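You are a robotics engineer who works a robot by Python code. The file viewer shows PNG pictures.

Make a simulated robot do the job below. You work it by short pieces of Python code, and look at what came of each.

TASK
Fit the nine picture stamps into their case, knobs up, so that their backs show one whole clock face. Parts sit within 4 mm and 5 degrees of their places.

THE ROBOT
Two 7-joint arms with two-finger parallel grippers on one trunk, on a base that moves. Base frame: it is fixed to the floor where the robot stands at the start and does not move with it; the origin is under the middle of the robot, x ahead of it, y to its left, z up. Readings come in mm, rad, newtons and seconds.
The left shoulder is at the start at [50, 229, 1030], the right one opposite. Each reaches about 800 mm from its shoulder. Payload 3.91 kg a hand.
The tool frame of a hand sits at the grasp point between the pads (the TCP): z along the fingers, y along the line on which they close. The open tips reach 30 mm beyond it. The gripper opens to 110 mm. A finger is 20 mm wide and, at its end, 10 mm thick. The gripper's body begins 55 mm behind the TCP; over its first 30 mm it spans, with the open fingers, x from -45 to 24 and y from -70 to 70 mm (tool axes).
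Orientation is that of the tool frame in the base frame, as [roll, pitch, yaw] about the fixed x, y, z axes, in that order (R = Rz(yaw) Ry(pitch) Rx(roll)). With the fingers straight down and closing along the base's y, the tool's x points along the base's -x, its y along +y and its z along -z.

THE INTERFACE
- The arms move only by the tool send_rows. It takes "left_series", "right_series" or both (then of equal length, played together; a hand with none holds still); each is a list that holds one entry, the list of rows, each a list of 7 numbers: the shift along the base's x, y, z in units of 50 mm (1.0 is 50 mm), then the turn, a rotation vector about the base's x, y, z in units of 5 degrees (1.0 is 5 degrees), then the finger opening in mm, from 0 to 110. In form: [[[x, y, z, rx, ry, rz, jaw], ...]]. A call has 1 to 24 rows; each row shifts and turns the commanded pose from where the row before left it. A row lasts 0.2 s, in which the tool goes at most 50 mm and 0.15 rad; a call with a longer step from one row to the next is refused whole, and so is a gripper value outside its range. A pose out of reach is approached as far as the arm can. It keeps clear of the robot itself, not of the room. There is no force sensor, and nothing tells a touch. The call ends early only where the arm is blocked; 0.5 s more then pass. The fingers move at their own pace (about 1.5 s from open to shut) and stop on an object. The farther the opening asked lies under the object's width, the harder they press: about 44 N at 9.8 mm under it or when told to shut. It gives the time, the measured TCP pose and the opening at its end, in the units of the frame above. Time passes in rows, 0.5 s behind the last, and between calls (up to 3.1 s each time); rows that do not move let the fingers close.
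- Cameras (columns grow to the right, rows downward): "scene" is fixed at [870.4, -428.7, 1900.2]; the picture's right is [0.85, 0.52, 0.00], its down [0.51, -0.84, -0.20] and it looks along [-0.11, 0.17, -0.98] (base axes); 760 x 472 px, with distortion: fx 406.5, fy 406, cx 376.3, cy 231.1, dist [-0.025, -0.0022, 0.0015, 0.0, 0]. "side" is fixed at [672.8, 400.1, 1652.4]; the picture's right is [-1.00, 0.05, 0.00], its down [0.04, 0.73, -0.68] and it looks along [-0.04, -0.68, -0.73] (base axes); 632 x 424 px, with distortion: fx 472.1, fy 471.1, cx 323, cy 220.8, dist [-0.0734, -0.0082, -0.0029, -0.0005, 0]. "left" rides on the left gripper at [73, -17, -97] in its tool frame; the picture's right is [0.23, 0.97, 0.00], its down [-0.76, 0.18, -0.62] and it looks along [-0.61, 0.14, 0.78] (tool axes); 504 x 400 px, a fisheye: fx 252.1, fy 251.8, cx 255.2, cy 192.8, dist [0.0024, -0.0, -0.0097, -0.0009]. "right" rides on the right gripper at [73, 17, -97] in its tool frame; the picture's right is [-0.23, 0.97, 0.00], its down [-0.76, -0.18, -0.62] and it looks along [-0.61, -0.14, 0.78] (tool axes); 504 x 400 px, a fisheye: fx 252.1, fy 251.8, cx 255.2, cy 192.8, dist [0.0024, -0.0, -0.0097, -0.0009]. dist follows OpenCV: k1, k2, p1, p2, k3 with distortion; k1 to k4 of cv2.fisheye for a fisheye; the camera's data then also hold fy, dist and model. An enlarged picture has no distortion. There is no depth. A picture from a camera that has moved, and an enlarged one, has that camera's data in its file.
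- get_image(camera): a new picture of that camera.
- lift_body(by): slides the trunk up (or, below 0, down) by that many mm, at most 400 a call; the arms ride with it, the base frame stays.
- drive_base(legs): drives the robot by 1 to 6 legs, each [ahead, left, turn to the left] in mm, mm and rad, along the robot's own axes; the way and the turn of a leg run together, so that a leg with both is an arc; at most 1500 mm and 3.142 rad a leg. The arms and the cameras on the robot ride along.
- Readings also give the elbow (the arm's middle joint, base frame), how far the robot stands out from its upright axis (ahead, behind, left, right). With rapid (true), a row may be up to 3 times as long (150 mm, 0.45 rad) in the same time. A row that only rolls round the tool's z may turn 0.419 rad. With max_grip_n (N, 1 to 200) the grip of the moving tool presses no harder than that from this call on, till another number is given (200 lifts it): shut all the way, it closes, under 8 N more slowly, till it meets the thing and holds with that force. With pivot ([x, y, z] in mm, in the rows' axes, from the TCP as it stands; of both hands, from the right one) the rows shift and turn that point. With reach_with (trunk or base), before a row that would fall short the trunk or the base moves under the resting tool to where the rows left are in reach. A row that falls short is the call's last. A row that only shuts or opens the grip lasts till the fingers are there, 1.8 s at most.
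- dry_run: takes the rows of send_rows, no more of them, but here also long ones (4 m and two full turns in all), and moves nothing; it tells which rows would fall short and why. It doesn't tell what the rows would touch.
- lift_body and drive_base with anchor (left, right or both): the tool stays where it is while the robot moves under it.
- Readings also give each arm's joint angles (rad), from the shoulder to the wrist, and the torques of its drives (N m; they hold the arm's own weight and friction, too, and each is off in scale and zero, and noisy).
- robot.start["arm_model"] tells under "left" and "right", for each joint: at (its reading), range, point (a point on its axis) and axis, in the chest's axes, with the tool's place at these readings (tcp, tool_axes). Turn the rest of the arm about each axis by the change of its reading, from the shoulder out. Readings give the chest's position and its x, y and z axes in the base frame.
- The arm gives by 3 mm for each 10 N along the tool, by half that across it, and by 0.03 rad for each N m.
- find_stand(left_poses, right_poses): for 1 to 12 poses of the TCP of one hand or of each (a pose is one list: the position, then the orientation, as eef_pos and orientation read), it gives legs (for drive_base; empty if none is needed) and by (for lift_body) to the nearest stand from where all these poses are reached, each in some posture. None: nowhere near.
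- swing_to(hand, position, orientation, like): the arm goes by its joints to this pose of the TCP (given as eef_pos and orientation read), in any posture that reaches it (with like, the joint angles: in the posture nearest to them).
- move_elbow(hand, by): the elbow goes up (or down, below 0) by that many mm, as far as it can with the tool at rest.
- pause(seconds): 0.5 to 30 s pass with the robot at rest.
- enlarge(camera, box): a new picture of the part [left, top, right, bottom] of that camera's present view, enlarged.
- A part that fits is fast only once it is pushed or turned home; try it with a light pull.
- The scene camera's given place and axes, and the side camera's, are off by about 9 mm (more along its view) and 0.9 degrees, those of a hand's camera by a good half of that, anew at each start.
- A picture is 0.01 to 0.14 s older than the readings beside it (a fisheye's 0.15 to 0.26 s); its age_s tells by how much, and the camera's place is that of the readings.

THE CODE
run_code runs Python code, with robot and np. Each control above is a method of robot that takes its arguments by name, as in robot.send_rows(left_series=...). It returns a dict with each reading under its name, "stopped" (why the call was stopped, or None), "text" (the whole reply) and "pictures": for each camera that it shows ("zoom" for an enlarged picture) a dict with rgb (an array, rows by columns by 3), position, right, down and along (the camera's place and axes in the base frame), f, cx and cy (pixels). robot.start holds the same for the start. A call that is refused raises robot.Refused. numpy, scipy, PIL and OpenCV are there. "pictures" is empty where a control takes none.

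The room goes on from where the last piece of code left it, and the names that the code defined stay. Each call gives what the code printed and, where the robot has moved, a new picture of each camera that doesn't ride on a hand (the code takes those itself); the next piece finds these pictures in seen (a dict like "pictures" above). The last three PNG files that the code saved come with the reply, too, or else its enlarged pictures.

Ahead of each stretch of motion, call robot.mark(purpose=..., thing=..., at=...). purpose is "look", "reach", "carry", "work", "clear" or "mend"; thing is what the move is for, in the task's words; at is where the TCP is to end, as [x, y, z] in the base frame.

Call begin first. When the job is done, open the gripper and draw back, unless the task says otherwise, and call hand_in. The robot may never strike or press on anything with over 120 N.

Request:
begin()

```text
The code runs in /workdir/runs/start0.
time_s: 0.0
left_eef_pos: [529.8, 110.1, 1109.4]
left_orientation: [-3.141, 0.0, 3.14]
left_opening: 109.9
left_joint angles: [2.028, 0.244, -1.452, 0.932, -1.328, 2.011, -2.372]
left_joint torques: [15.53, -0.02, 3.91, -0.89, 0.07, -0.17, 0.1]
left_elbow: [319.4, 285.0, 1167.6]
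right_eef_pos: [372.8, -183.8, 1092.2]
right_orientation: [-3.141, 0.0, -3.141]
right_opening: 109.9
right_joint angles: [2.056, 0.752, -1.34, 1.791, -1.058, 2.011, -1.944]
right_joint torques: [10.87, -0.81, 4.7, -2.03, 0.08, -0.06, 0.01]
right_elbow: [259.2, -426.8, 1146.2]
trunk travel left (down, up): [-250.0, 253.0]
robot x, y, heading: [-0.7, 1.7, 0.002]
stands out: [579.0, 295.0, 351.0, 493.0]
chest position: [0.7, -0.3, 1030.2]
chest axes: [[1.0, 0.0, 0.0], [0.0, 1.0, 0.0], [0.0, 0.0, 1.0]]
at 0 s; pictures: scene, side
```

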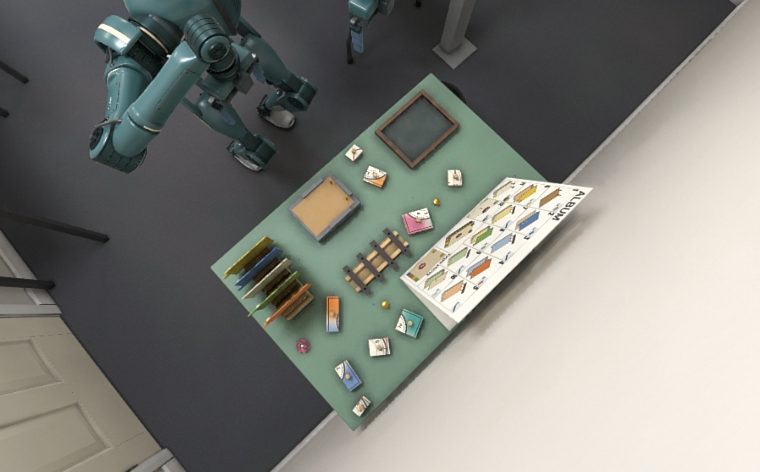

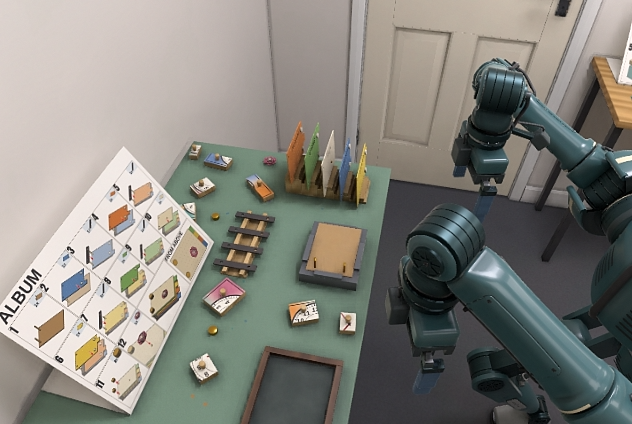

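```python
import numpy as np, cv2
from PIL import Image
print(robot.start.keys())
print(robot.start['arm_model'])
for k,v in robot.start['pictures'].items():
    print(k,{a:(b if a!='rgb' else b.shape) for a,b in v.items()})
r=robot.enlarge(camera='scene',box=[320,60,500,200]); 
print({a:(b if a!='rgb' else b.shape) for a,b in r['pictures']['zoom'].items()})
Image.fromarray(r['pictures']['zoom']['rgb']).save('a.png')
r=robot.enlarge(camera='scene',box=[280,270,460,430]); Image.fromarray(r['pictures']['zoom']['rgb']).save('b.png')
r=robot.enlarge(camera='side',box=[160,260,380,424]); Image.fromarray(r['pictures']['zoom']['rgb']).save('c.png')
```

```text
dict_keys(['stopped', 'text', 'time_s', 'left_eef_pos', 'left_orientation', 'left_opening', 'left_joint angles', 'left_joint torques', 'left_elbow', 'right_eef_pos', 'right_orientation', 'right_opening', 'right_joint angles', 'right_joint torques', 'right_elbow', 'trunk travel left (down, up)', 'robot x, y, heading', 'stands out', 'chest position', 'chest axes', 'pictures', 'arm_model'])
{'left': {'at': [2.02807, 0.24365, -1.45299, 0.93148, -1.32767, 2.00992, -2.3719], 'range': [[-1.15192, 2.96706], [-0.40143, 2.56563], [-2.56563, 2.56563], [0.03491, 2.51327], [-2.86234, 2.86234], [-2.00713, 2.00713], [-3.00197, 3.00197]], 'point': [[50.0, 164.6, 0.0], [50.0, 229.0, 0.0], [131.0, 251.4, 39.9], [323.2, 284.5, 137.1], [397.7, 239.4, 182.2], [530.3, 111.0, 269.0], [530.3, 111.0, 214.0]], 'axis': [[0.0, -1.0, 0.0], [-0.4415, 0.0, 0.8972], [-0.8707, -0.2412, -0.4285], [0.4639, -0.1141, -0.8785], [-0.6504, 0.6294, -0.4252], [0.6955, 0.7185, -0.0001], [0.0, 0.0001, 1.0]], 'slides': [False, False, False, False, False, False, False], 'tcp': [530.3, 111.0, 79.0], 'tool_axes': [[-1.0, -0.0006, 0.0], [-0.0006, 1.0, -0.0001], [0.0, -0.0001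, -1.0]]}, 'right': {'at': [2.05582, 0.75206, -1.34111, 1.79018, -1.05837, 2.00992, -1.94395], 'range': [[-1.15192, 2.96706], [-0.40143, 2.56563], [-2.56563, 2.56563], [0.03491, 2.51327], [-2.86234, 2.86234], [-2.00713, 2.00713], [-3.00197, 3.00197]], 'point': [[50.0, -164.6, 0.0], [50.0, -229.0, 0.0], [110.1, -292.5, 31.7], [259.9, -426.6, 115.8], [306.3, -355.9, 165.5], [373.7, -184.0, 252.2], [373.7, -184.0, 197.2]], 'axis': [[0.0, -1.0, 0.0], [0.4663, 0.0, -0.8847], [0.646, -0.6832, 0.3405], [-0.5916, -0.1663, 0.7889], [0.3301, 0.8427, 0.4252], [-0.9311, 0.3647, 0.0], [0.0, 0.0001, -1.0]], 'slides': [False, False, False, False, False, False, False], 'tcp': [373.7, -184.0, 62.2], 'tool_axes': [[-1.0, 0.0002, 0.0], [0.0002, 1.0, 0.0001], [0.0, 0.0001, -1.0]]}}
scene {'position': array([ 870.4, -428.7, 1900.2]), 'right': array([0.8546, 0.5193, 0.    ]), 'down': array([ 0.5083, -0.8365, -0.2046]), 'along': array([-0.1063,  0.1749, -0.9788]), 'f': 406.5, 'cx': 376.3, 'cy': 231.1, 'fy': 406.0, 'dist': array([-0.025 , -0.0022,  0.0015,  0.    ,  0.    ]), 'model': 'radial', 'age_s': 0.078, 'rgb': (472, 760, 3)}
right {'position': array([ 300.1, -167.2, 1189.7]), 'right': array([ 2.251e-01,  9.743e-01, -5.000e-04]), 'down': array([ 0.7617, -0.1756,  0.6237]), 'along': array([ 0.6076, -0.1409, -0.7817]), 'f': 252.1, 'cx': 255.2, 'cy': 192.8, 'fy': 251.8, 'dist': array([ 0.0024, -0.    , -0.0097, -0.0009]), 'model': 'fisheye', 'age_s': 0.163, 'rgb': (400, 504, 3)}
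left {'position': array([ 457.2,   94.8, 1206. ]), 'right': array([-0.2277,  0.9737,  0.001 ]), 'down': array([0.761 , 0.1773, 0.624 ]), 'along': array([ 0.6074,  0.1429, -0.7814]), 'f': 252.1, 'cx': 255.2, 'cy': 192.8, 'fy': 251.8, 'dist': array([ 0.0024, -0.    , -0.0097, -0.0009]), 'model': 'fisheye', 'age_s': 0.219, 'rgb': (400, 504, 3)}
side {'position': array([ 672.8,  400.1, 1652.4]), 'right': array([-0.9985,  0.0549,  0.    ]), 'down': array([ 0.0401,  0.729 , -0.6833]), 'along': array([-0.0375, -0.6823, -0.7301]), 'f': 472.1, 'cx': 323.0, 'cy': 220.8, 'fy': 471.1, 'dist': array([-0.0734, -0.0082, -0.0029, -0.0005,  0.    ]), 'model': 'radial', 'age_s': 0.054, 'rgb': (424, 632, 3)}
{'position': array([ 870.4, -428.7, 1900.2]), 'right': array([0.8546, 0.5193, 0.    ]), 'down': array([ 0.5083, -0.8365, -0.2046]), 'along': array([-0.1063,  0.1749, -0.9788]), 'f': 1355.1, 'cx': 266.4, 'cy': 576.4, 'age_s': 0.078, 'rgb': (473, 760, 3)}
at 0 s; pictures: a.png, b.png, c.png
```

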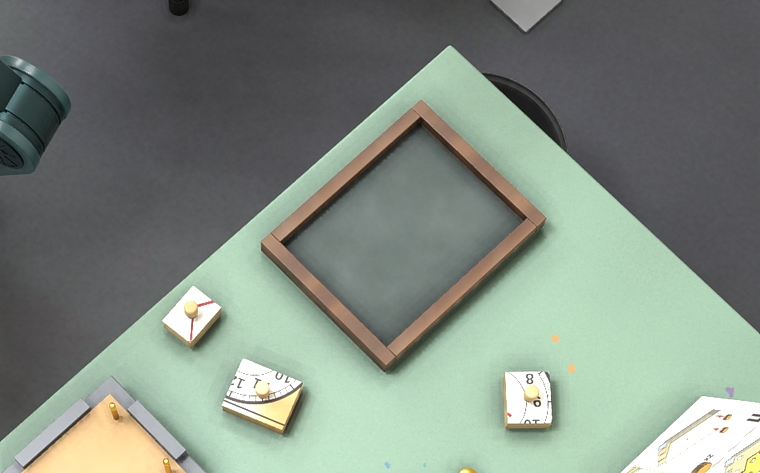

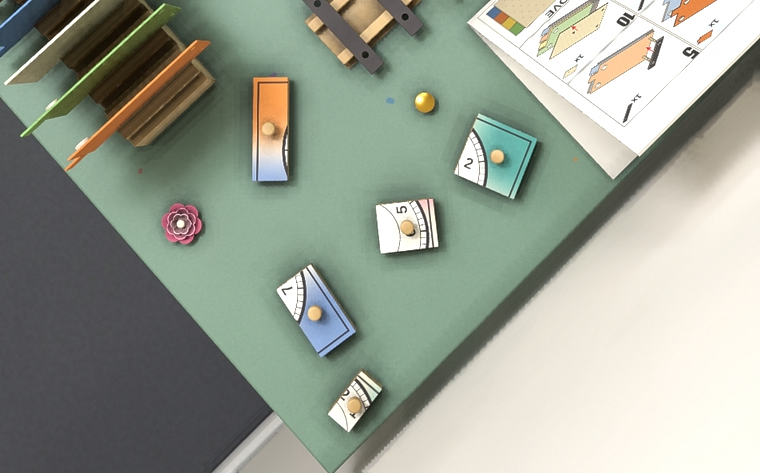

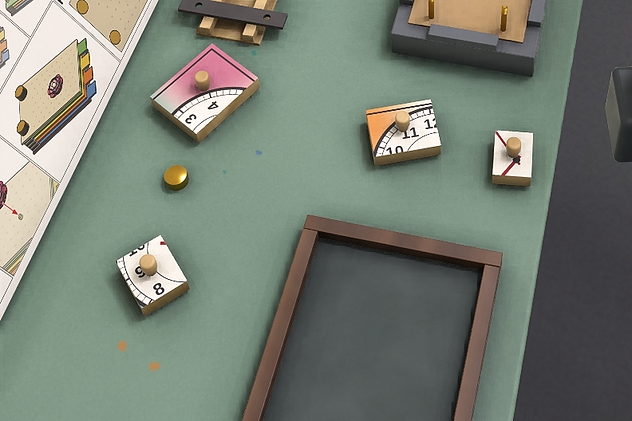

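```python
import pickle
Z={}
def zoom(cam,cx,cy,name,w=None):
    W,H=(760,472) if cam=='scene' else (632,424) if cam=='side' else (504,400)
    w=w or W/6; h=w*H/W
    l=min(max(cx-w/2,0),W-w); t=min(max(cy-h/2,0),H-h)
    r=robot.enlarge(camera=cam,box=[int(round(l)),int(round(t)),int(round(l+w)),int(round(t+h))])
    Z[name]=r['pictures']['zoom']; return Z[name]
for n,c in dict(s_AB=(365,165),s_CD=(435,197),s_EG=(355,330),s_FG=(395,335),s_HI=(352,390),s_case=(417,128)).items():
    z=zoom('scene',*c,n, w=None if n!='s_case' else 150); print(n,z['f'],z['rgb'].shape)
for n,c in dict(d_AB=(320,315),d_C=(205,365),d_D=(222,295),d_E=(235,190),d_HI=(210,165),d_case=(295,380)).items():
    z=zoom('side',*c,n,w=None if n!='d_case' else 140); print(n,z['f'],z['rgb'].shape)
def sv(names,fn):
    ims=[Z[n]['rgb'] for n in names]
    h=max(i.shape[0] for i in ims);w=max(i.shape[1] for i in ims)
    ims=[np.pad(i,((0,h-i.shape[0]),(0,w-i.shape[1]),(0,0))) for i in ims]
    rows=[np.hstack(ims[i:i+2]) if i+1<len(ims) else np.hstack([ims[i],ims[i]*0]) for i in range(0,len(ims),2)]
    Image.fromarray(np.vstack(rows)).save(fn)
sv(['s_AB','s_CD','s_EG','s_FG'],'a.png'); sv(['s_HI','s_case','d_AB','d_C'],'b.png'); sv(['d_D','d_E','d_HI','d_case'],'c.png')
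```

```text
s_AB 2444.2 (473, 760, 3)
s_CD 2442.5 (473, 760, 3)
s_EG 2445.8 (473, 760, 3)
s_FG 2444.2 (473, 760, 3)
s_HI 2433.5 (473, 760, 3)
s_case 2018.9 (473, 760, 3)
d_AB 2790.9 (421, 632, 3)
d_C 2684.5 (421, 632, 3)
d_D 2763.2 (421, 632, 3)
d_E 2790.9 (421, 632, 3)
d_HI 2770.1 (421, 632, 3)
d_case 2028.1 (421, 632, 3)
at 0 s; pictures: a.png, b.png, c.png
```

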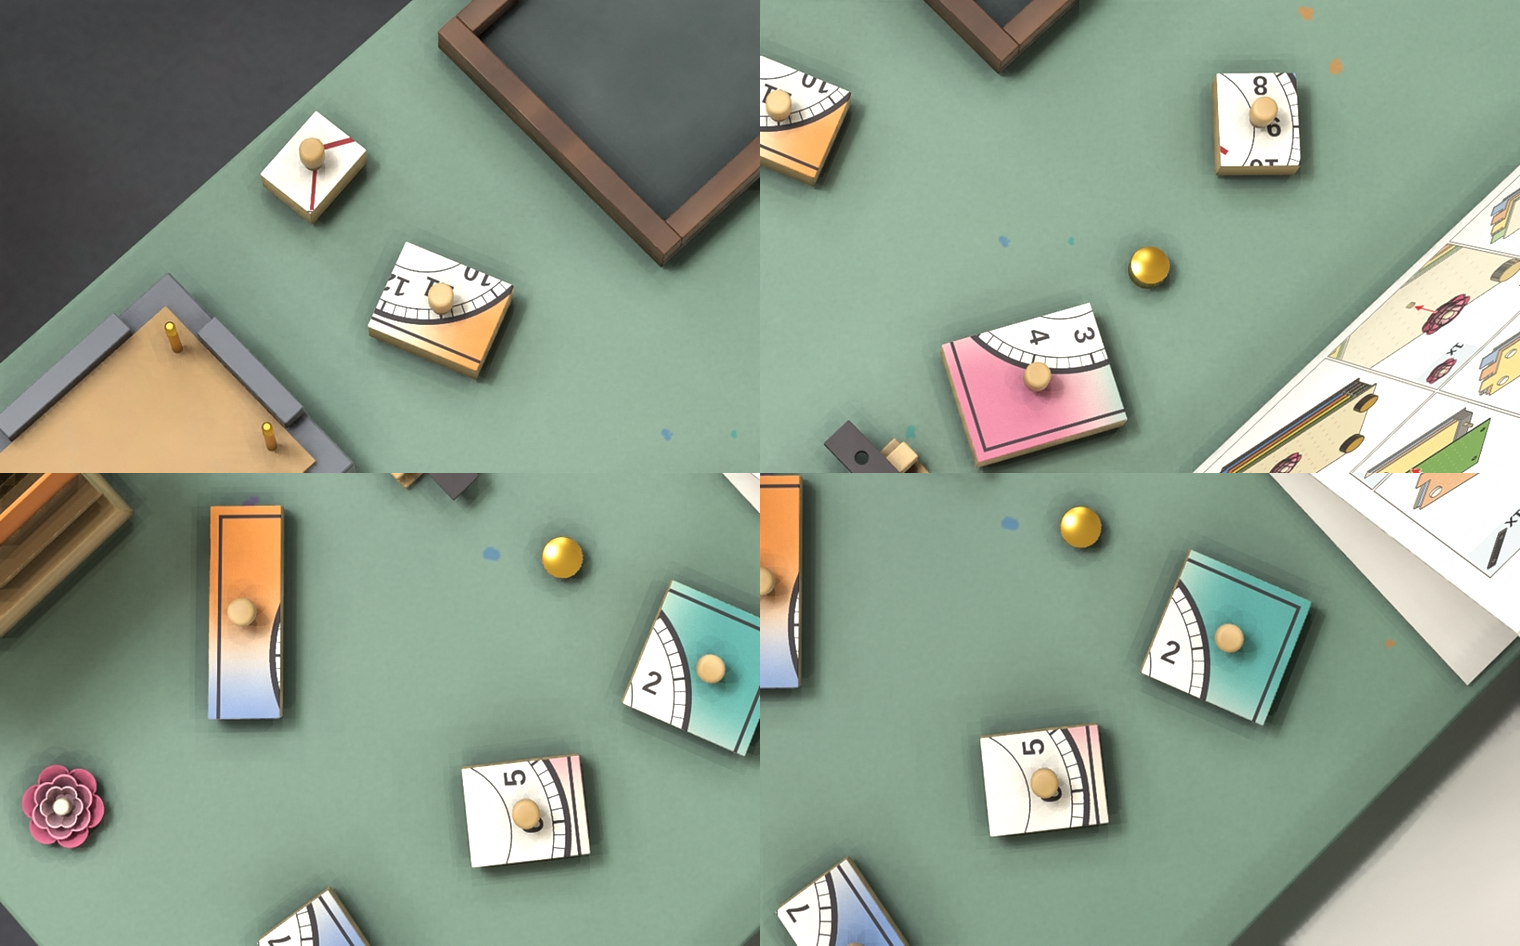

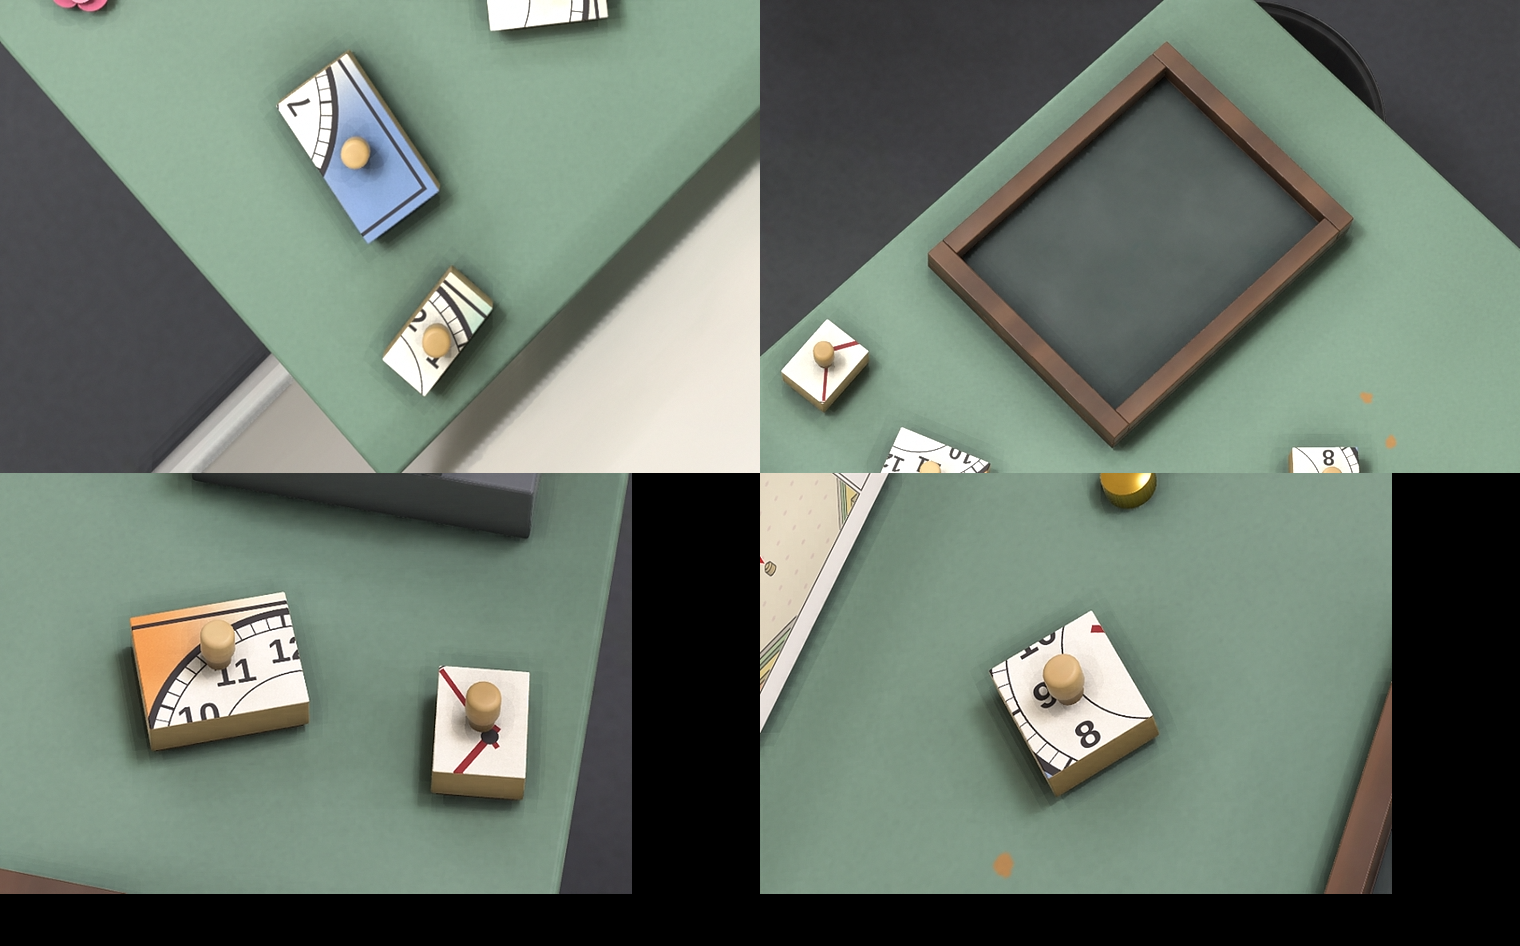

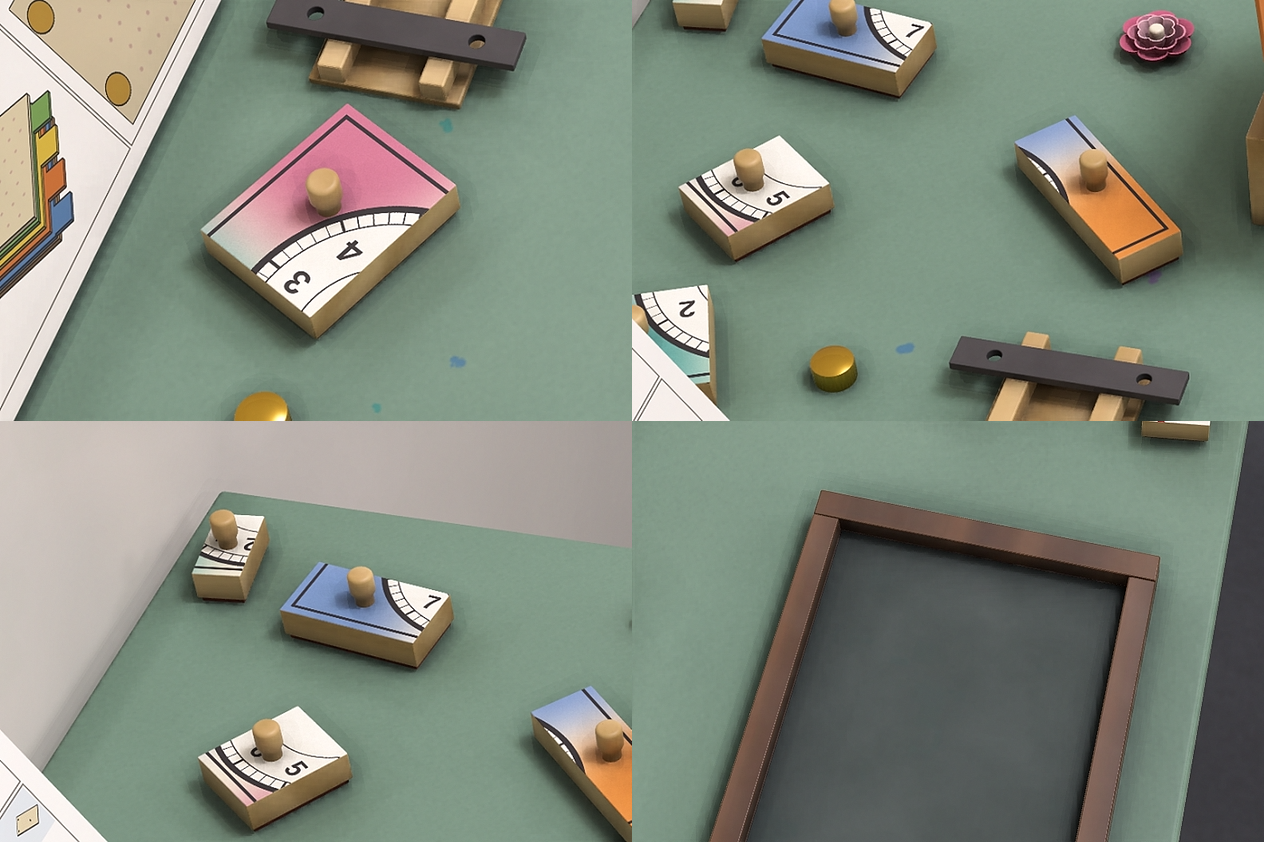

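```python
L0=robot.get_image(camera='left')['pictures']['left']; R0=robot.get_image(camera='right')['pictures']['right']
im=np.hstack([L0['rgb'],R0['rgb']]); Image.fromarray(im).resize((2016,800),Image.LANCZOS).save('a.png')
```

```text
at 0 s; pictures: none, as the robot has not moved
```

View /workdir/runs/start0/a.png

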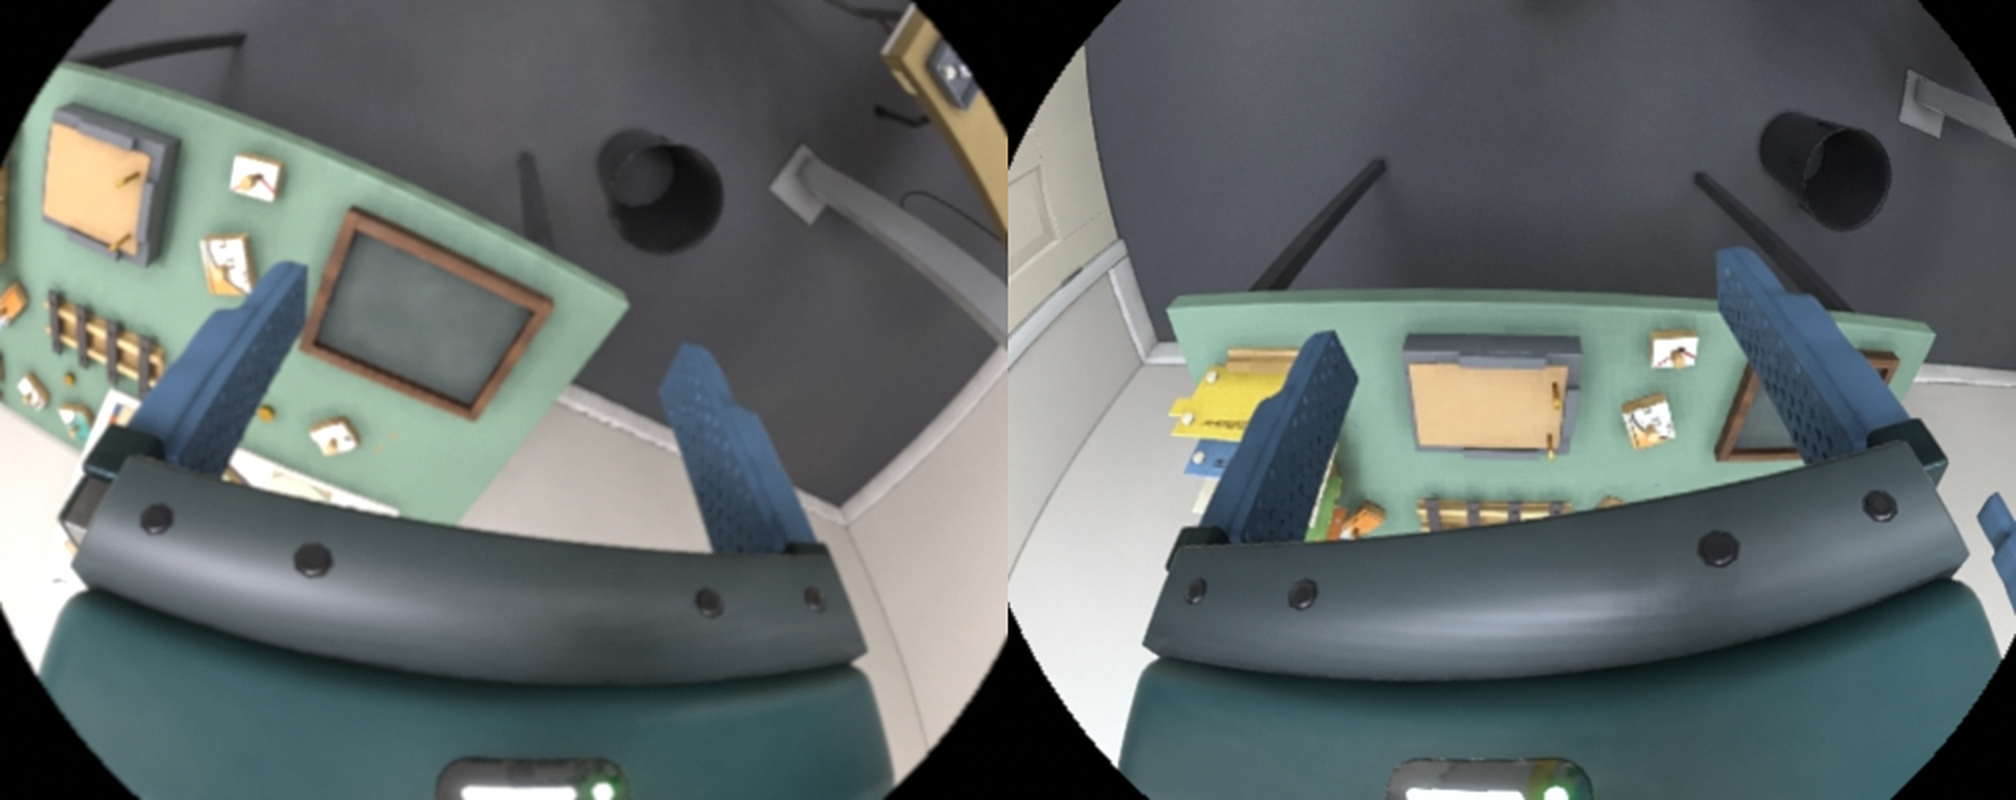

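```python
def ray(c,uv):
    uv=np.atleast_2d(np.array(uv,float))
    fy=c.get('fy',c['f'])
    K=np.array([[c['f'],0,c['cx']],[0,fy,c['cy']],[0,0,1.]])
    m=c.get('model')
    if m=='fisheye':
        n=cv2.fisheye.undistortPoints(uv.reshape(-1,1,2),K,np.array(c['dist'],float)).reshape(-1,2)
    elif m=='radial':
        n=cv2.undistortPoints(uv.reshape(-1,1,2),K,np.array(c['dist'],float)).reshape(-1,2)
    else:
        n=np.c_[(uv[:,0]-c['cx'])/c['f'],(uv[:,1]-c['cy'])/fy]
    d=n[:,:1]*c['right']+n[:,1:]*c['down']+c['along']
    return d/np.linalg.norm(d,axis=1,keepdims=True)
def proj(c,P):
    P=np.atleast_2d(np.array(P,float))-c['position']
    x=P@c['right'];y=P@c['down'];z=P@c['along']
    fy=c.get('fy',c['f']); m=c.get('model')
    if m=='fisheye':
        r=np.hypot(x,y)+1e-12; th=np.arctan2(r,z); k=c['dist']
        td=th*(1+k[0]*th**2+k[1]*th**4+k[2]*th**6+k[3]*th**8)
        a=x/r*td;b=y/r*td
    elif m=='radial':
        a0=x/z;b0=y/z;r2=a0*a0+b0*b0;k1,k2,p1,p2,k3=c['dist']
        s=1+k1*r2+k2*r2**2+k3*r2**3
        a=a0*s+2*p1*a0*b0+p2*(r2+2*a0*a0); b=b0*s+p1*(r2+2*b0*b0)+2*p2*a0*b0
    else: a=x/z;b=y/z
    return np.c_[c['f']*a+c['cx'],fy*b+c['cy']]
def onz(c,uv,z):
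    d=ray(c,uv); t=(z-c['position'][2])/d[:,2]; return c['position']+d*t[:,None]
def tri(obs):
    A=np.zeros((3,3));b=np.zeros(3);L=[]
    for c,uv in obs:
        d=ray(c,uv)[0];M=np.eye(3)-np.outer(d,d);A+=M;b+=M@c['position'];L.append((M,c['position']))
    p=np.linalg.solve(A,b); return p,[round(float(np.linalg.norm(M@(p-o))),1) for M,o in L]
np.set_printoptions(precision=1,suppress=True,linewidth=160)
pairs={
'A1':('s_AB',(316,111),'d_AB',(526,305)),
'A2':('s_AB',(367,150),'d_AB',(433,298)),
'A3':('s_AB',(311,212),'d_AB',(440,193)),
'A4':('s_AB',(261,174),'d_AB',(529,199)),
'Ak':('s_AB',(311,149),'d_AB',(483,220)),
'B1':('s_AB',(406,241),'d_AB',(308,229)),
'B2':('s_AB',(514,286),'d_AB',(150,256)),
'B3':('s_AB',(479,368),'d_AB',(130,145)),
'B4':('s_AB',(368,326),'d_AB',(285,119)),
'Bk':('s_AB',(441,294),'d_AB',(217,158)),
'D1':('s_CD',(330,303),'d_D',(313,318)),
'D2':('s_CD',(367,416),'d_D',(202,232)),
'D3':('s_CD',(221,458),'d_D',(347,104)),
'D4':('s_CD',(183,343),'d_D',(457,185)),
'Dk':('s_CD',(278,374),'d_D',(323,180)),
'H1':('s_HI',(346,55),'d_HI',(418,222)),
'H2':('s_HI',(436,195),'d_HI',(281,189)),
'H3':('s_HI',(369,243),'d_HI',(319,142)),
'H4':('s_HI',(278,106),'d_HI',(452,173)),
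'Hk':('s_HI',(355,154),'d_HI',(360,154)),
'blue':('s_CD',(244,241),'d_D',(457,362)),
'teal':('s_CD',(311,241),'d_D',(376,408)),
'blue2':('s_EG',(492,81),'d_E',(273,348)),
'orange':('s_CD',(576,67),'d_C',(243,391)),
'c1':('s_case',(168,253),'d_case',(528,136)),
'c2':('s_case',(356,437),'d_case',(189,70)),
}
for k,(a,p,b,q) in pairs.items():
    print(k,*tri([(Z[a],p),(Z[b],q)]))
```

```text
A1 [580.3 -60.2 846.1] [4.8, 4.8]
A2 [610.4 -64.3 846.2] [4.7, 4.7]
A3 [ 604.7 -103.4  846.7] [4.9, 4.9]
A4 [575.3 -99.6 846.4] [4.8, 4.8]
Ak [592.8 -82.6 862.5] [4.9, 4.9]
B1 [649.2 -92.4 846.1] [5.2, 5.2]
B2 [702.  -85.1 845.7] [4.8, 4.8]
B3 [ 708.5 -127.3  847.4] [4.6, 4.6]
B4 [ 655.4 -136.   845.8] [4.8, 4.8]
Bk [ 678.8 -110.8  862.5] [4.8, 4.8]
D1 [ 843.2 -113.9  844.4] [4.5, 4.5]
D2 [ 883.8 -150.2  845.2] [5.4, 5.4]
D3 [ 838.1 -200.8  847.4] [5.2, 5.2]
D4 [ 797.1 -164.4  846.2] [5.0, 5.0]
Dk [ 840.8 -158.5  861.2] [5.0, 5.0]
H1 [ 867.4 -558.1  850.7] [5.1, 5.1]
H2 [ 929.5 -585.   850.3] [6.6, 6.6]
H3 [ 915.5 -614.6  852.9] [6.3, 6.3]
H4 [ 854.4 -589.3  852.6] [5.2, 5.2]
Hk [ 892.  -586.2  867.8] [6.1, 6.1]
blue [ 795.5 -104.1  828.6] [5.3, 5.3]
teal [821.6 -88.1 828.3] [5.3, 5.3]
blue2 [ 854.6 -405.8  832.4] [5.8, 5.8]
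orange [884.   48.3 828.7] [4.7, 4.7]
c1 [608.3   2.2 847.7] [4.8, 4.8]
c2 [753.1 -36.6 847.2] [4.6, 4.6]
at 0 s; pictures: none, as the robot has not moved
```

```python
from scipy.ndimage import map_coordinates, gaussian_filter
from scipy.optimize import least_squares
from scipy.spatial.transform import Rotation as Rot
def rectify(c,ctr,z,half=60,s=6,ang=0):
    # picture up = direction ang (0: +x), picture right = ang-90deg
    n=int(2*half*s); g=(np.arange(n)-n/2+0.5)/s
    U,V=np.meshgrid(g,-g); a=np.radians(ang)
    up=np.array([np.cos(a),np.sin(a)]); rt=np.array([np.sin(a),-np.cos(a)])
    P=np.stack([ctr[0]+U*rt[0]+V*up[0],ctr[1]+U*rt[1]+V*up[1],np.full_like(U,z)],-1).reshape(-1,3)
    uv=proj(c,P).astype(np.float32).reshape(n,n,2)
    return cv2.remap(c['rgb'],uv[...,0],uv[...,1],cv2.INTER_CUBIC)
man={'A':('s_AB',[(316,111),(367,150),(311,212),(261,174)]),
'B':('s_AB',[(406,241),(514,286),(479,368),(368,326)]),
'C':('s_CD',[(457,73),(535,72),(539,166),(459,167)]),
'D':('s_CD',[(330,303),(367,416),(221,458),(183,343)]),
'E':('s_EG',[(210,33),(281,33),(280,246),(208,246)]),
'F':('s_FG',[(429,78),(550,131),(504,253),(382,200)]),
'G':('s_FG',[(220,265),(337,254),(349,352),(230,364)]),
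'H':('s_HI',[(346,55),(436,195),(369,243),(278,106)]),
'I':('s_HI',[(451,272),(491,310),(424,397),(383,361)])}
tiles=[]
for k,(v,p) in man.items():
    P=onz(Z[v],p,847)[:,:2]; e=np.roll(P,-1,0)-P
    print(k,P.mean(0),np.linalg.norm(e,axis=1),np.degrees(np.arctan2(e[:,1],e[:,0])))
    tiles.append(rectify(Z[v],P.mean(0),847,half=52,s=5))
Image.fromarray(np.vstack([np.hstack(tiles[i:i+3]) for i in (0,3,6)])).save('a.png')
Image.fromarray(np.hstack([rectify(Z['s_case'],(690,70),847,half=125,s=4),rectify(Z['d_case'],(690,70),847,half=125,s=4)])).save('b.png')
S0=robot.start['pictures']['scene']; D0=robot.start['pictures']['side']
print(onz(S0,[(431,73),(211,266),(353,430)],829))
Image.fromarray(rectify(S0,(600,-250),829,half=650,s=1)).save('c.png')
```

```text
A [588.  -82.6] [30.4 39.4 29.6 39.7] [ -7.7 -98.8 172.7  82.4]
B [ 674.1 -111.3] [53.6 42.1 53.9 44.1] [   7.5  -81.  -170.3   98.5]
C [861.   -1.8] [35.5 44.7 36.1 44.7] [  32.1  -58.8 -148.   120.4]
D [ 835.7 -159. ] [53.7 67.5 54.5 68.3] [ -42.5 -132.4  138.4   46.9]
E [ 772.6 -482.1] [30.2 88.1 30.1 88.1] [  31.3  -57.9 -148.7  122.2]
F [ 951.5 -400.8] [55.2 53.8 55.1 54.2] [   7.9  -81.  -171.7   99.2]
G [ 916.1 -490.3] [49.  39.6 49.5 39.8] [  36.5  -51.8 -143.2  127.5]
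H [ 886.1 -588.9] [66.7 33.  65.7 34.3] [ -24.3 -114.4  156.9   67.3]
I [ 951.9 -632.6] [21.9 42.6 21.5 43.5] [-10.4 -98.  172.2  82.4]
[[ 644.1  254.3  829. ]
 [ 428.  -546.   829. ]
 [ 964.2 -693.1  829. ]]
at 0 s; pictures: a.png, b.png, c.png
```

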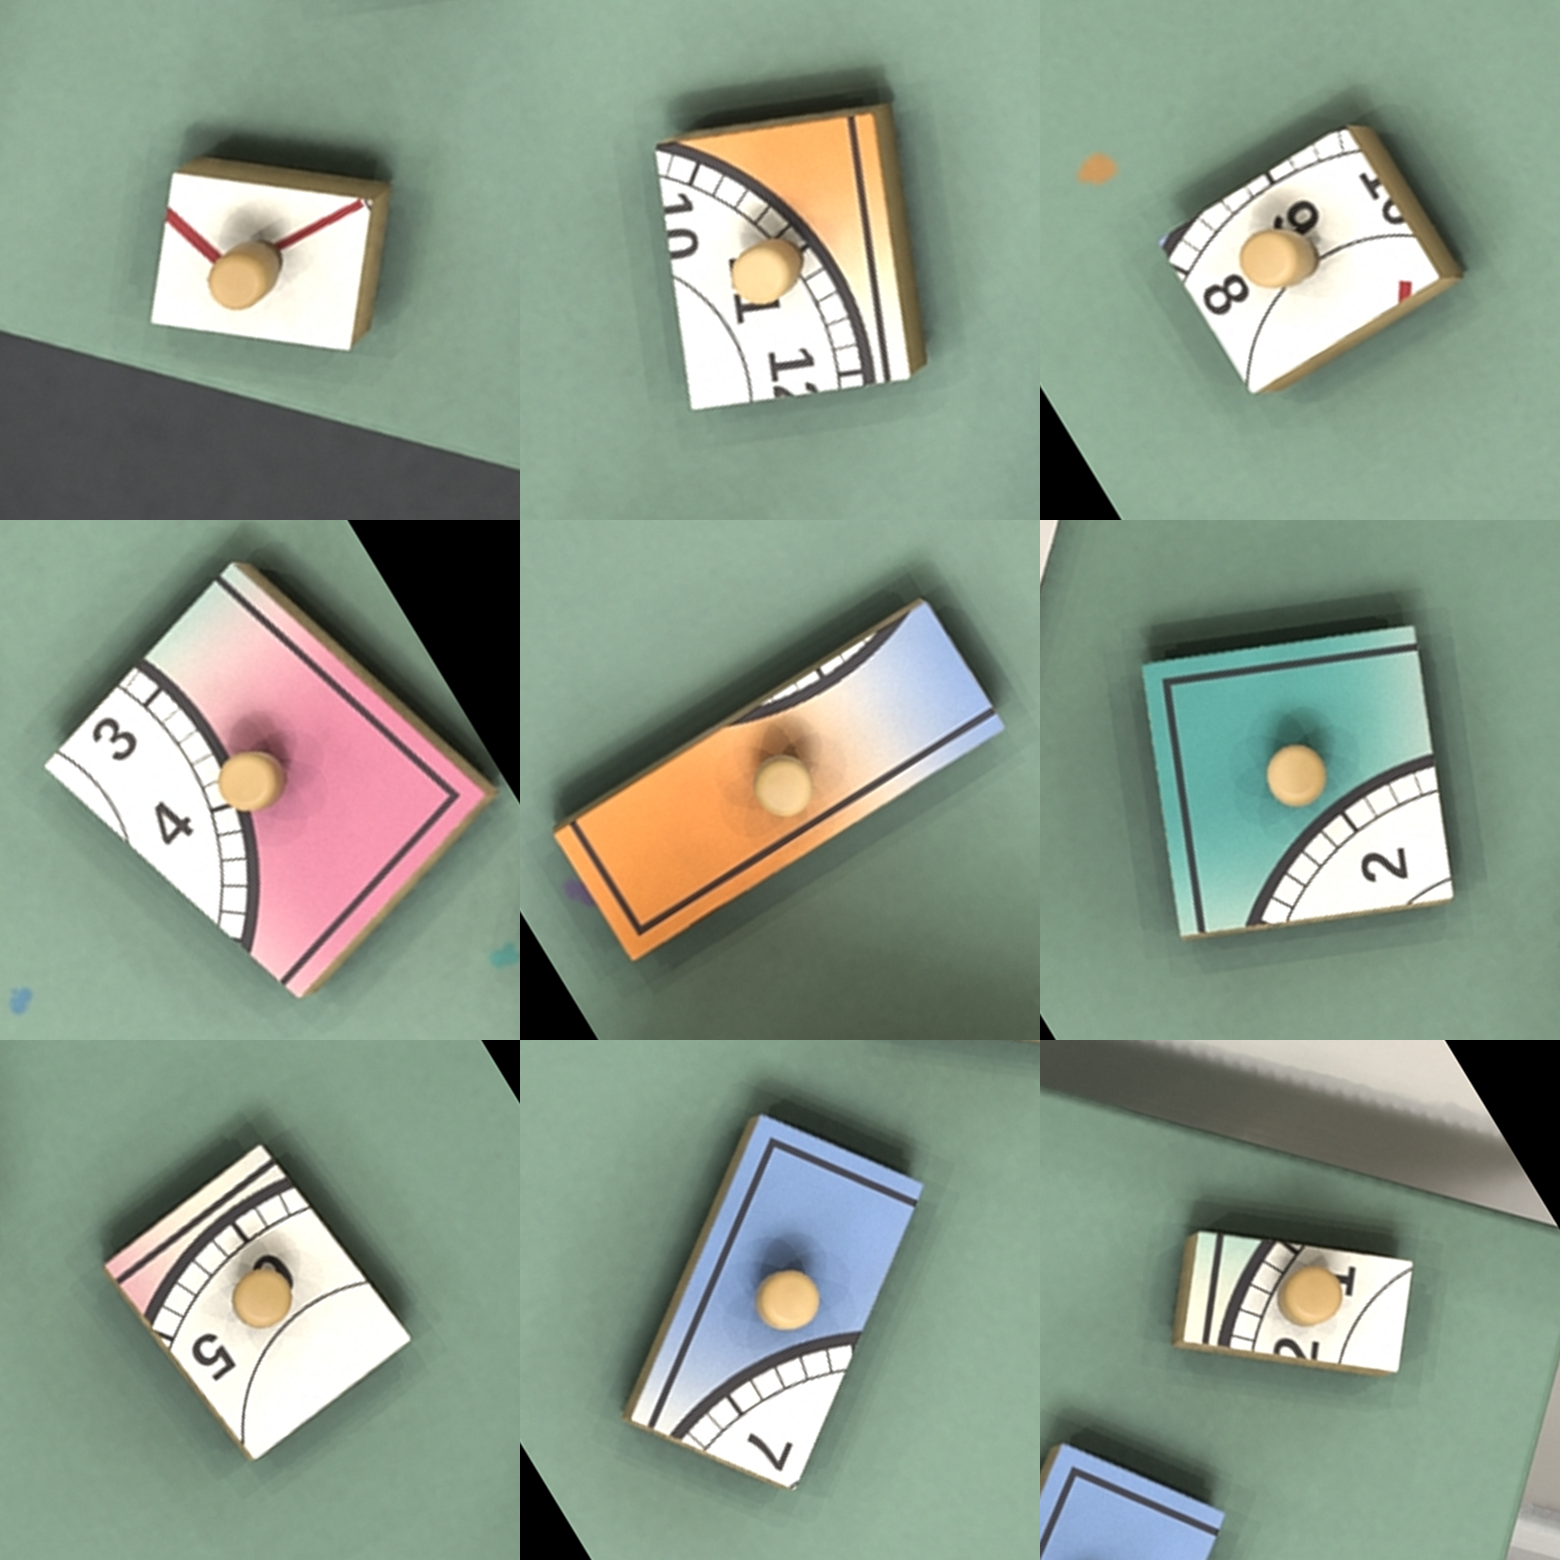

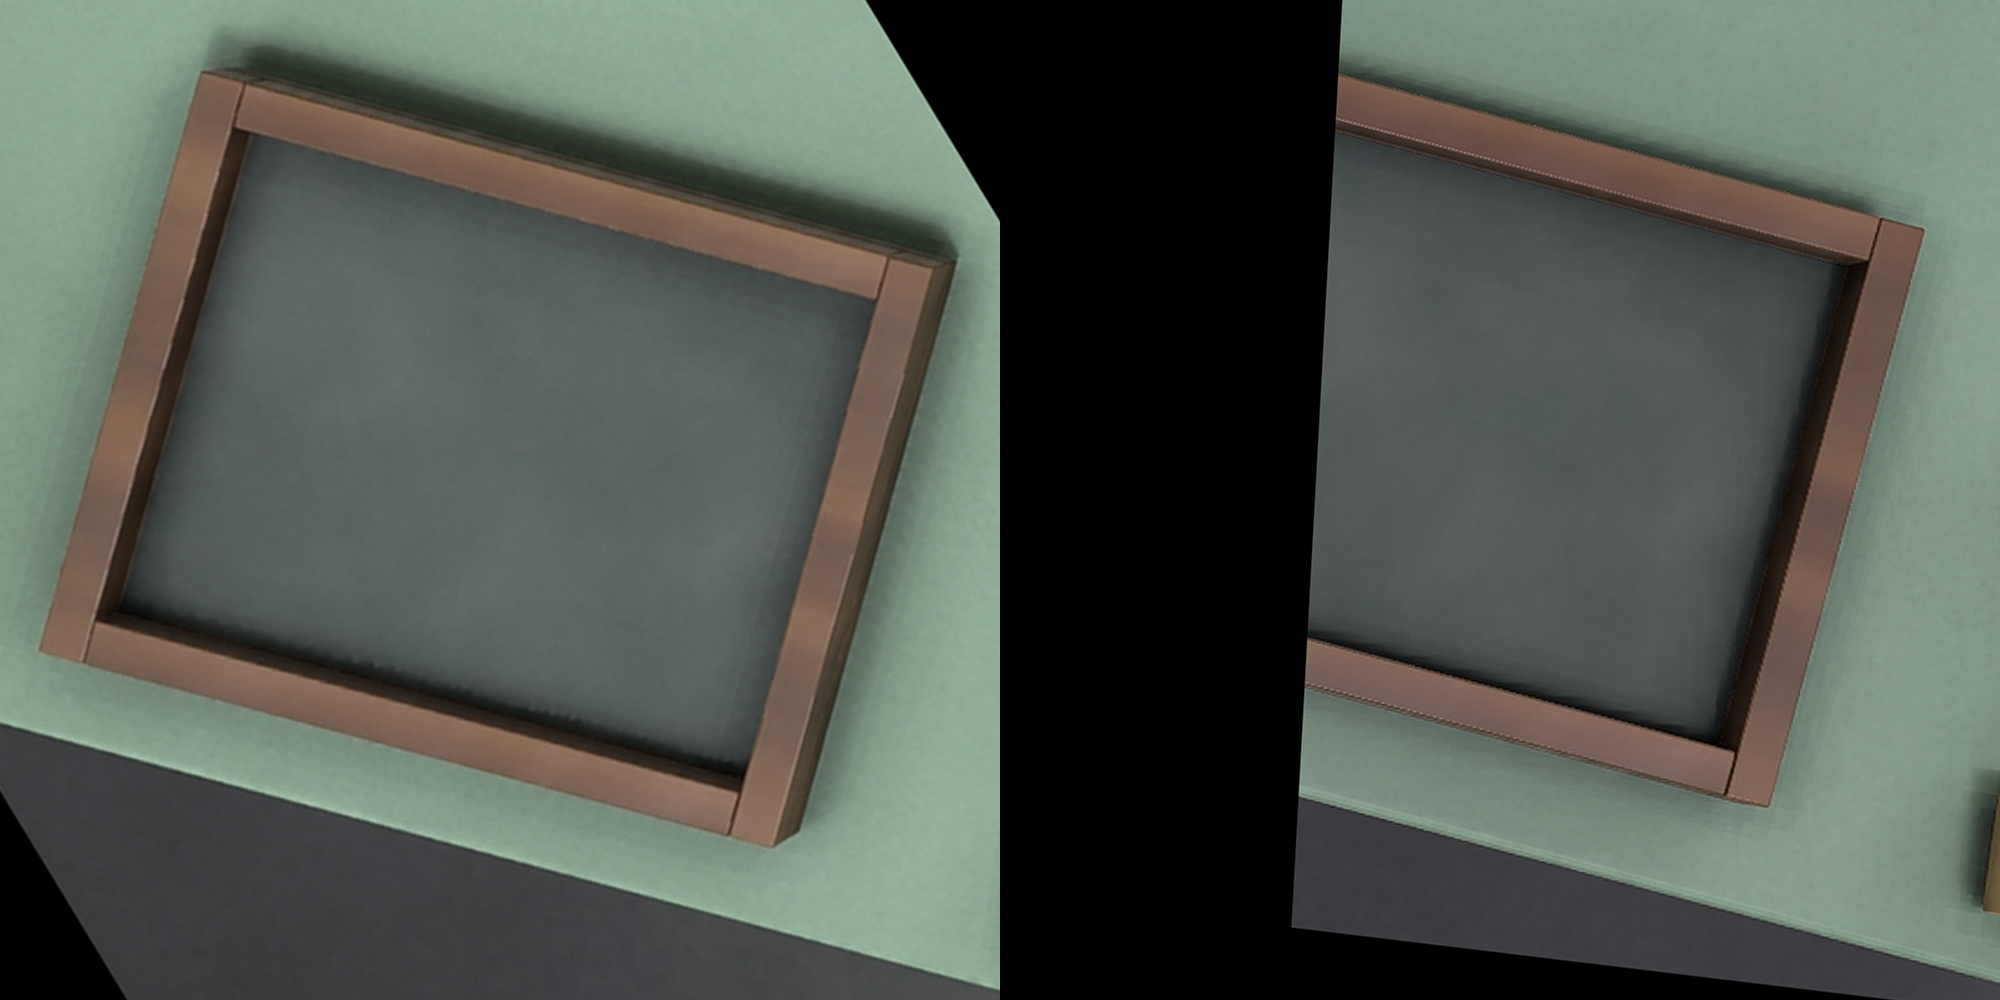

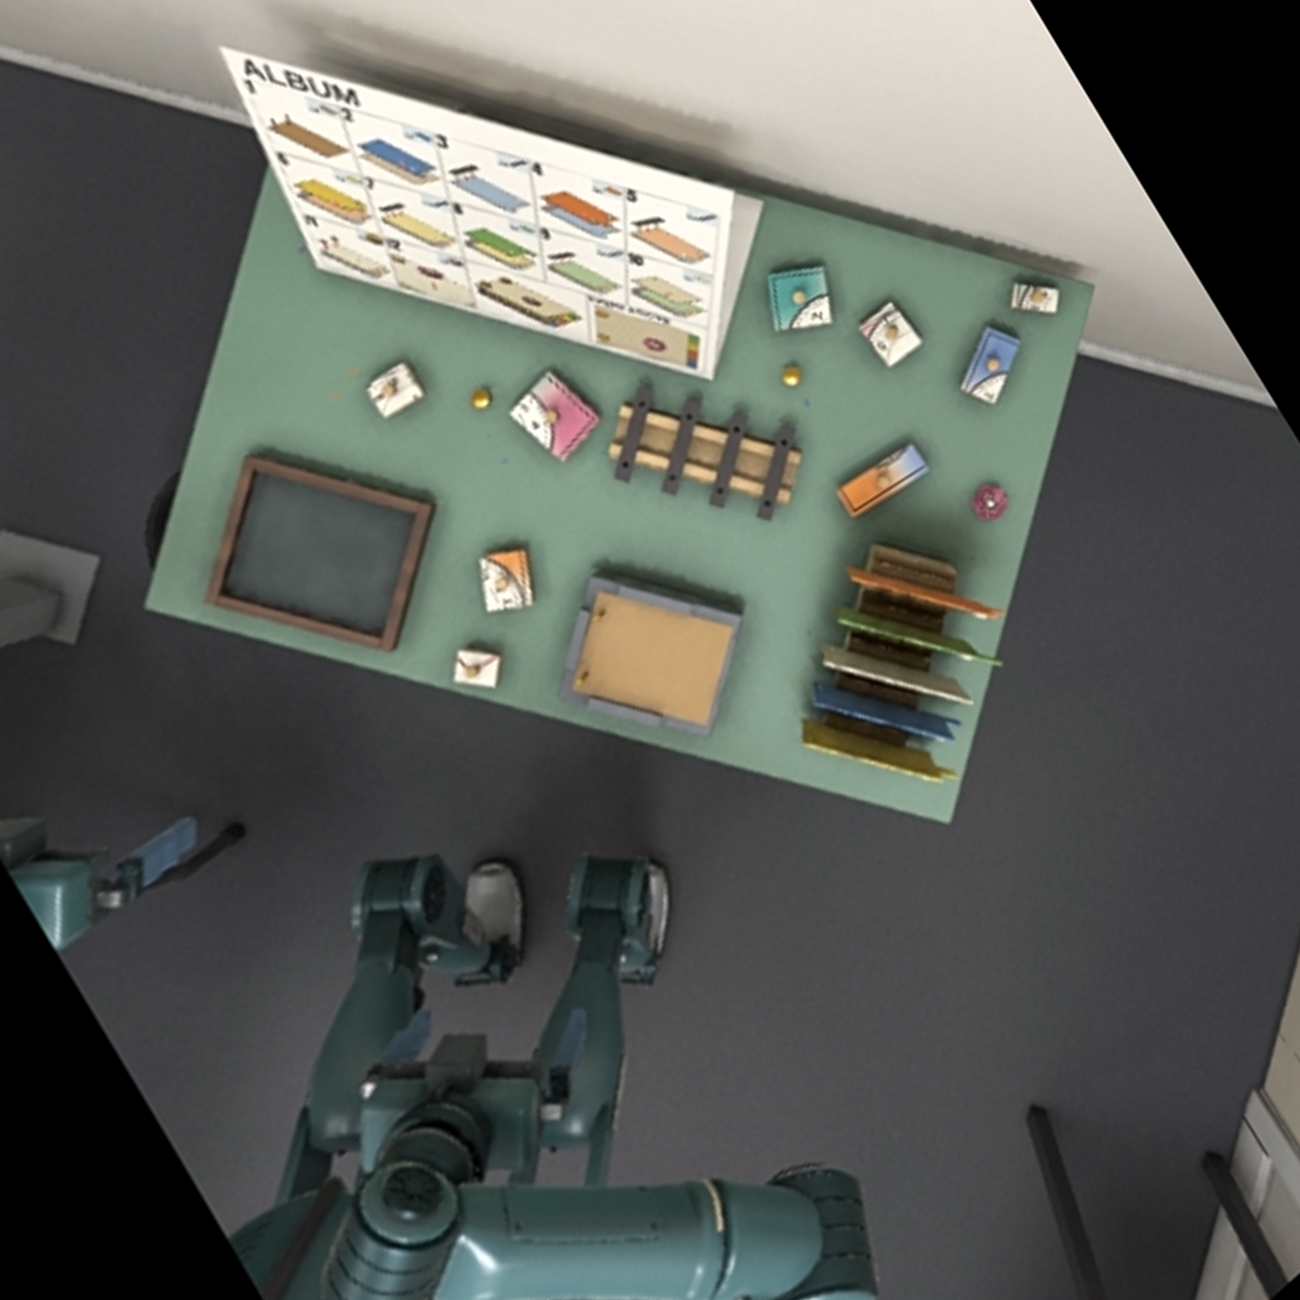

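```python
zoom('scene',200,90,'s_rob',w=300); zoom('side',500,300,'d_rob',w=264)
zoom('scene',490,250,'s_alb',w=260); zoom('side',130,280,'d_alb',w=420)
zoom('scene',270,285,'s_rack',w=160); zoom('side',325,165,'d_rack',w=140)
sv(['s_rob','d_rob','s_alb','d_alb'],'a.png'); sv(['s_rack','d_rack'],'b.png')
def pose(x,y,z,yaw): return [x,y,z,-np.pi,0,np.radians(yaw)]
for ps in ([pose(955,-632,880,150)],[pose(955,-632,880,150),pose(740,80,880,180),pose(700,140,880,180)],[pose(865,0,880,180),pose(840,-159,880,180),pose(592,-82,880,180),pose(700,140,880,180)]):
    try:
        r=robot.find_stand(right_poses=ps); print(r['text'])
    except Exception as e: print(e)
```

```text
legs: [[300.0, -225.0, 0.0], [0.0, 0.0, 0.524]]
by: 0.0
legs: [[300.0, -225.0, 0.0], [0.0, 0.0, 1.047]]
by: 0.0
legs: [[300.0, 0.0, 0.0], [0.0, 0.0, 0.262]]
by: 0.0
at 0 s; pictures: scene, side, a.png, b.png
```

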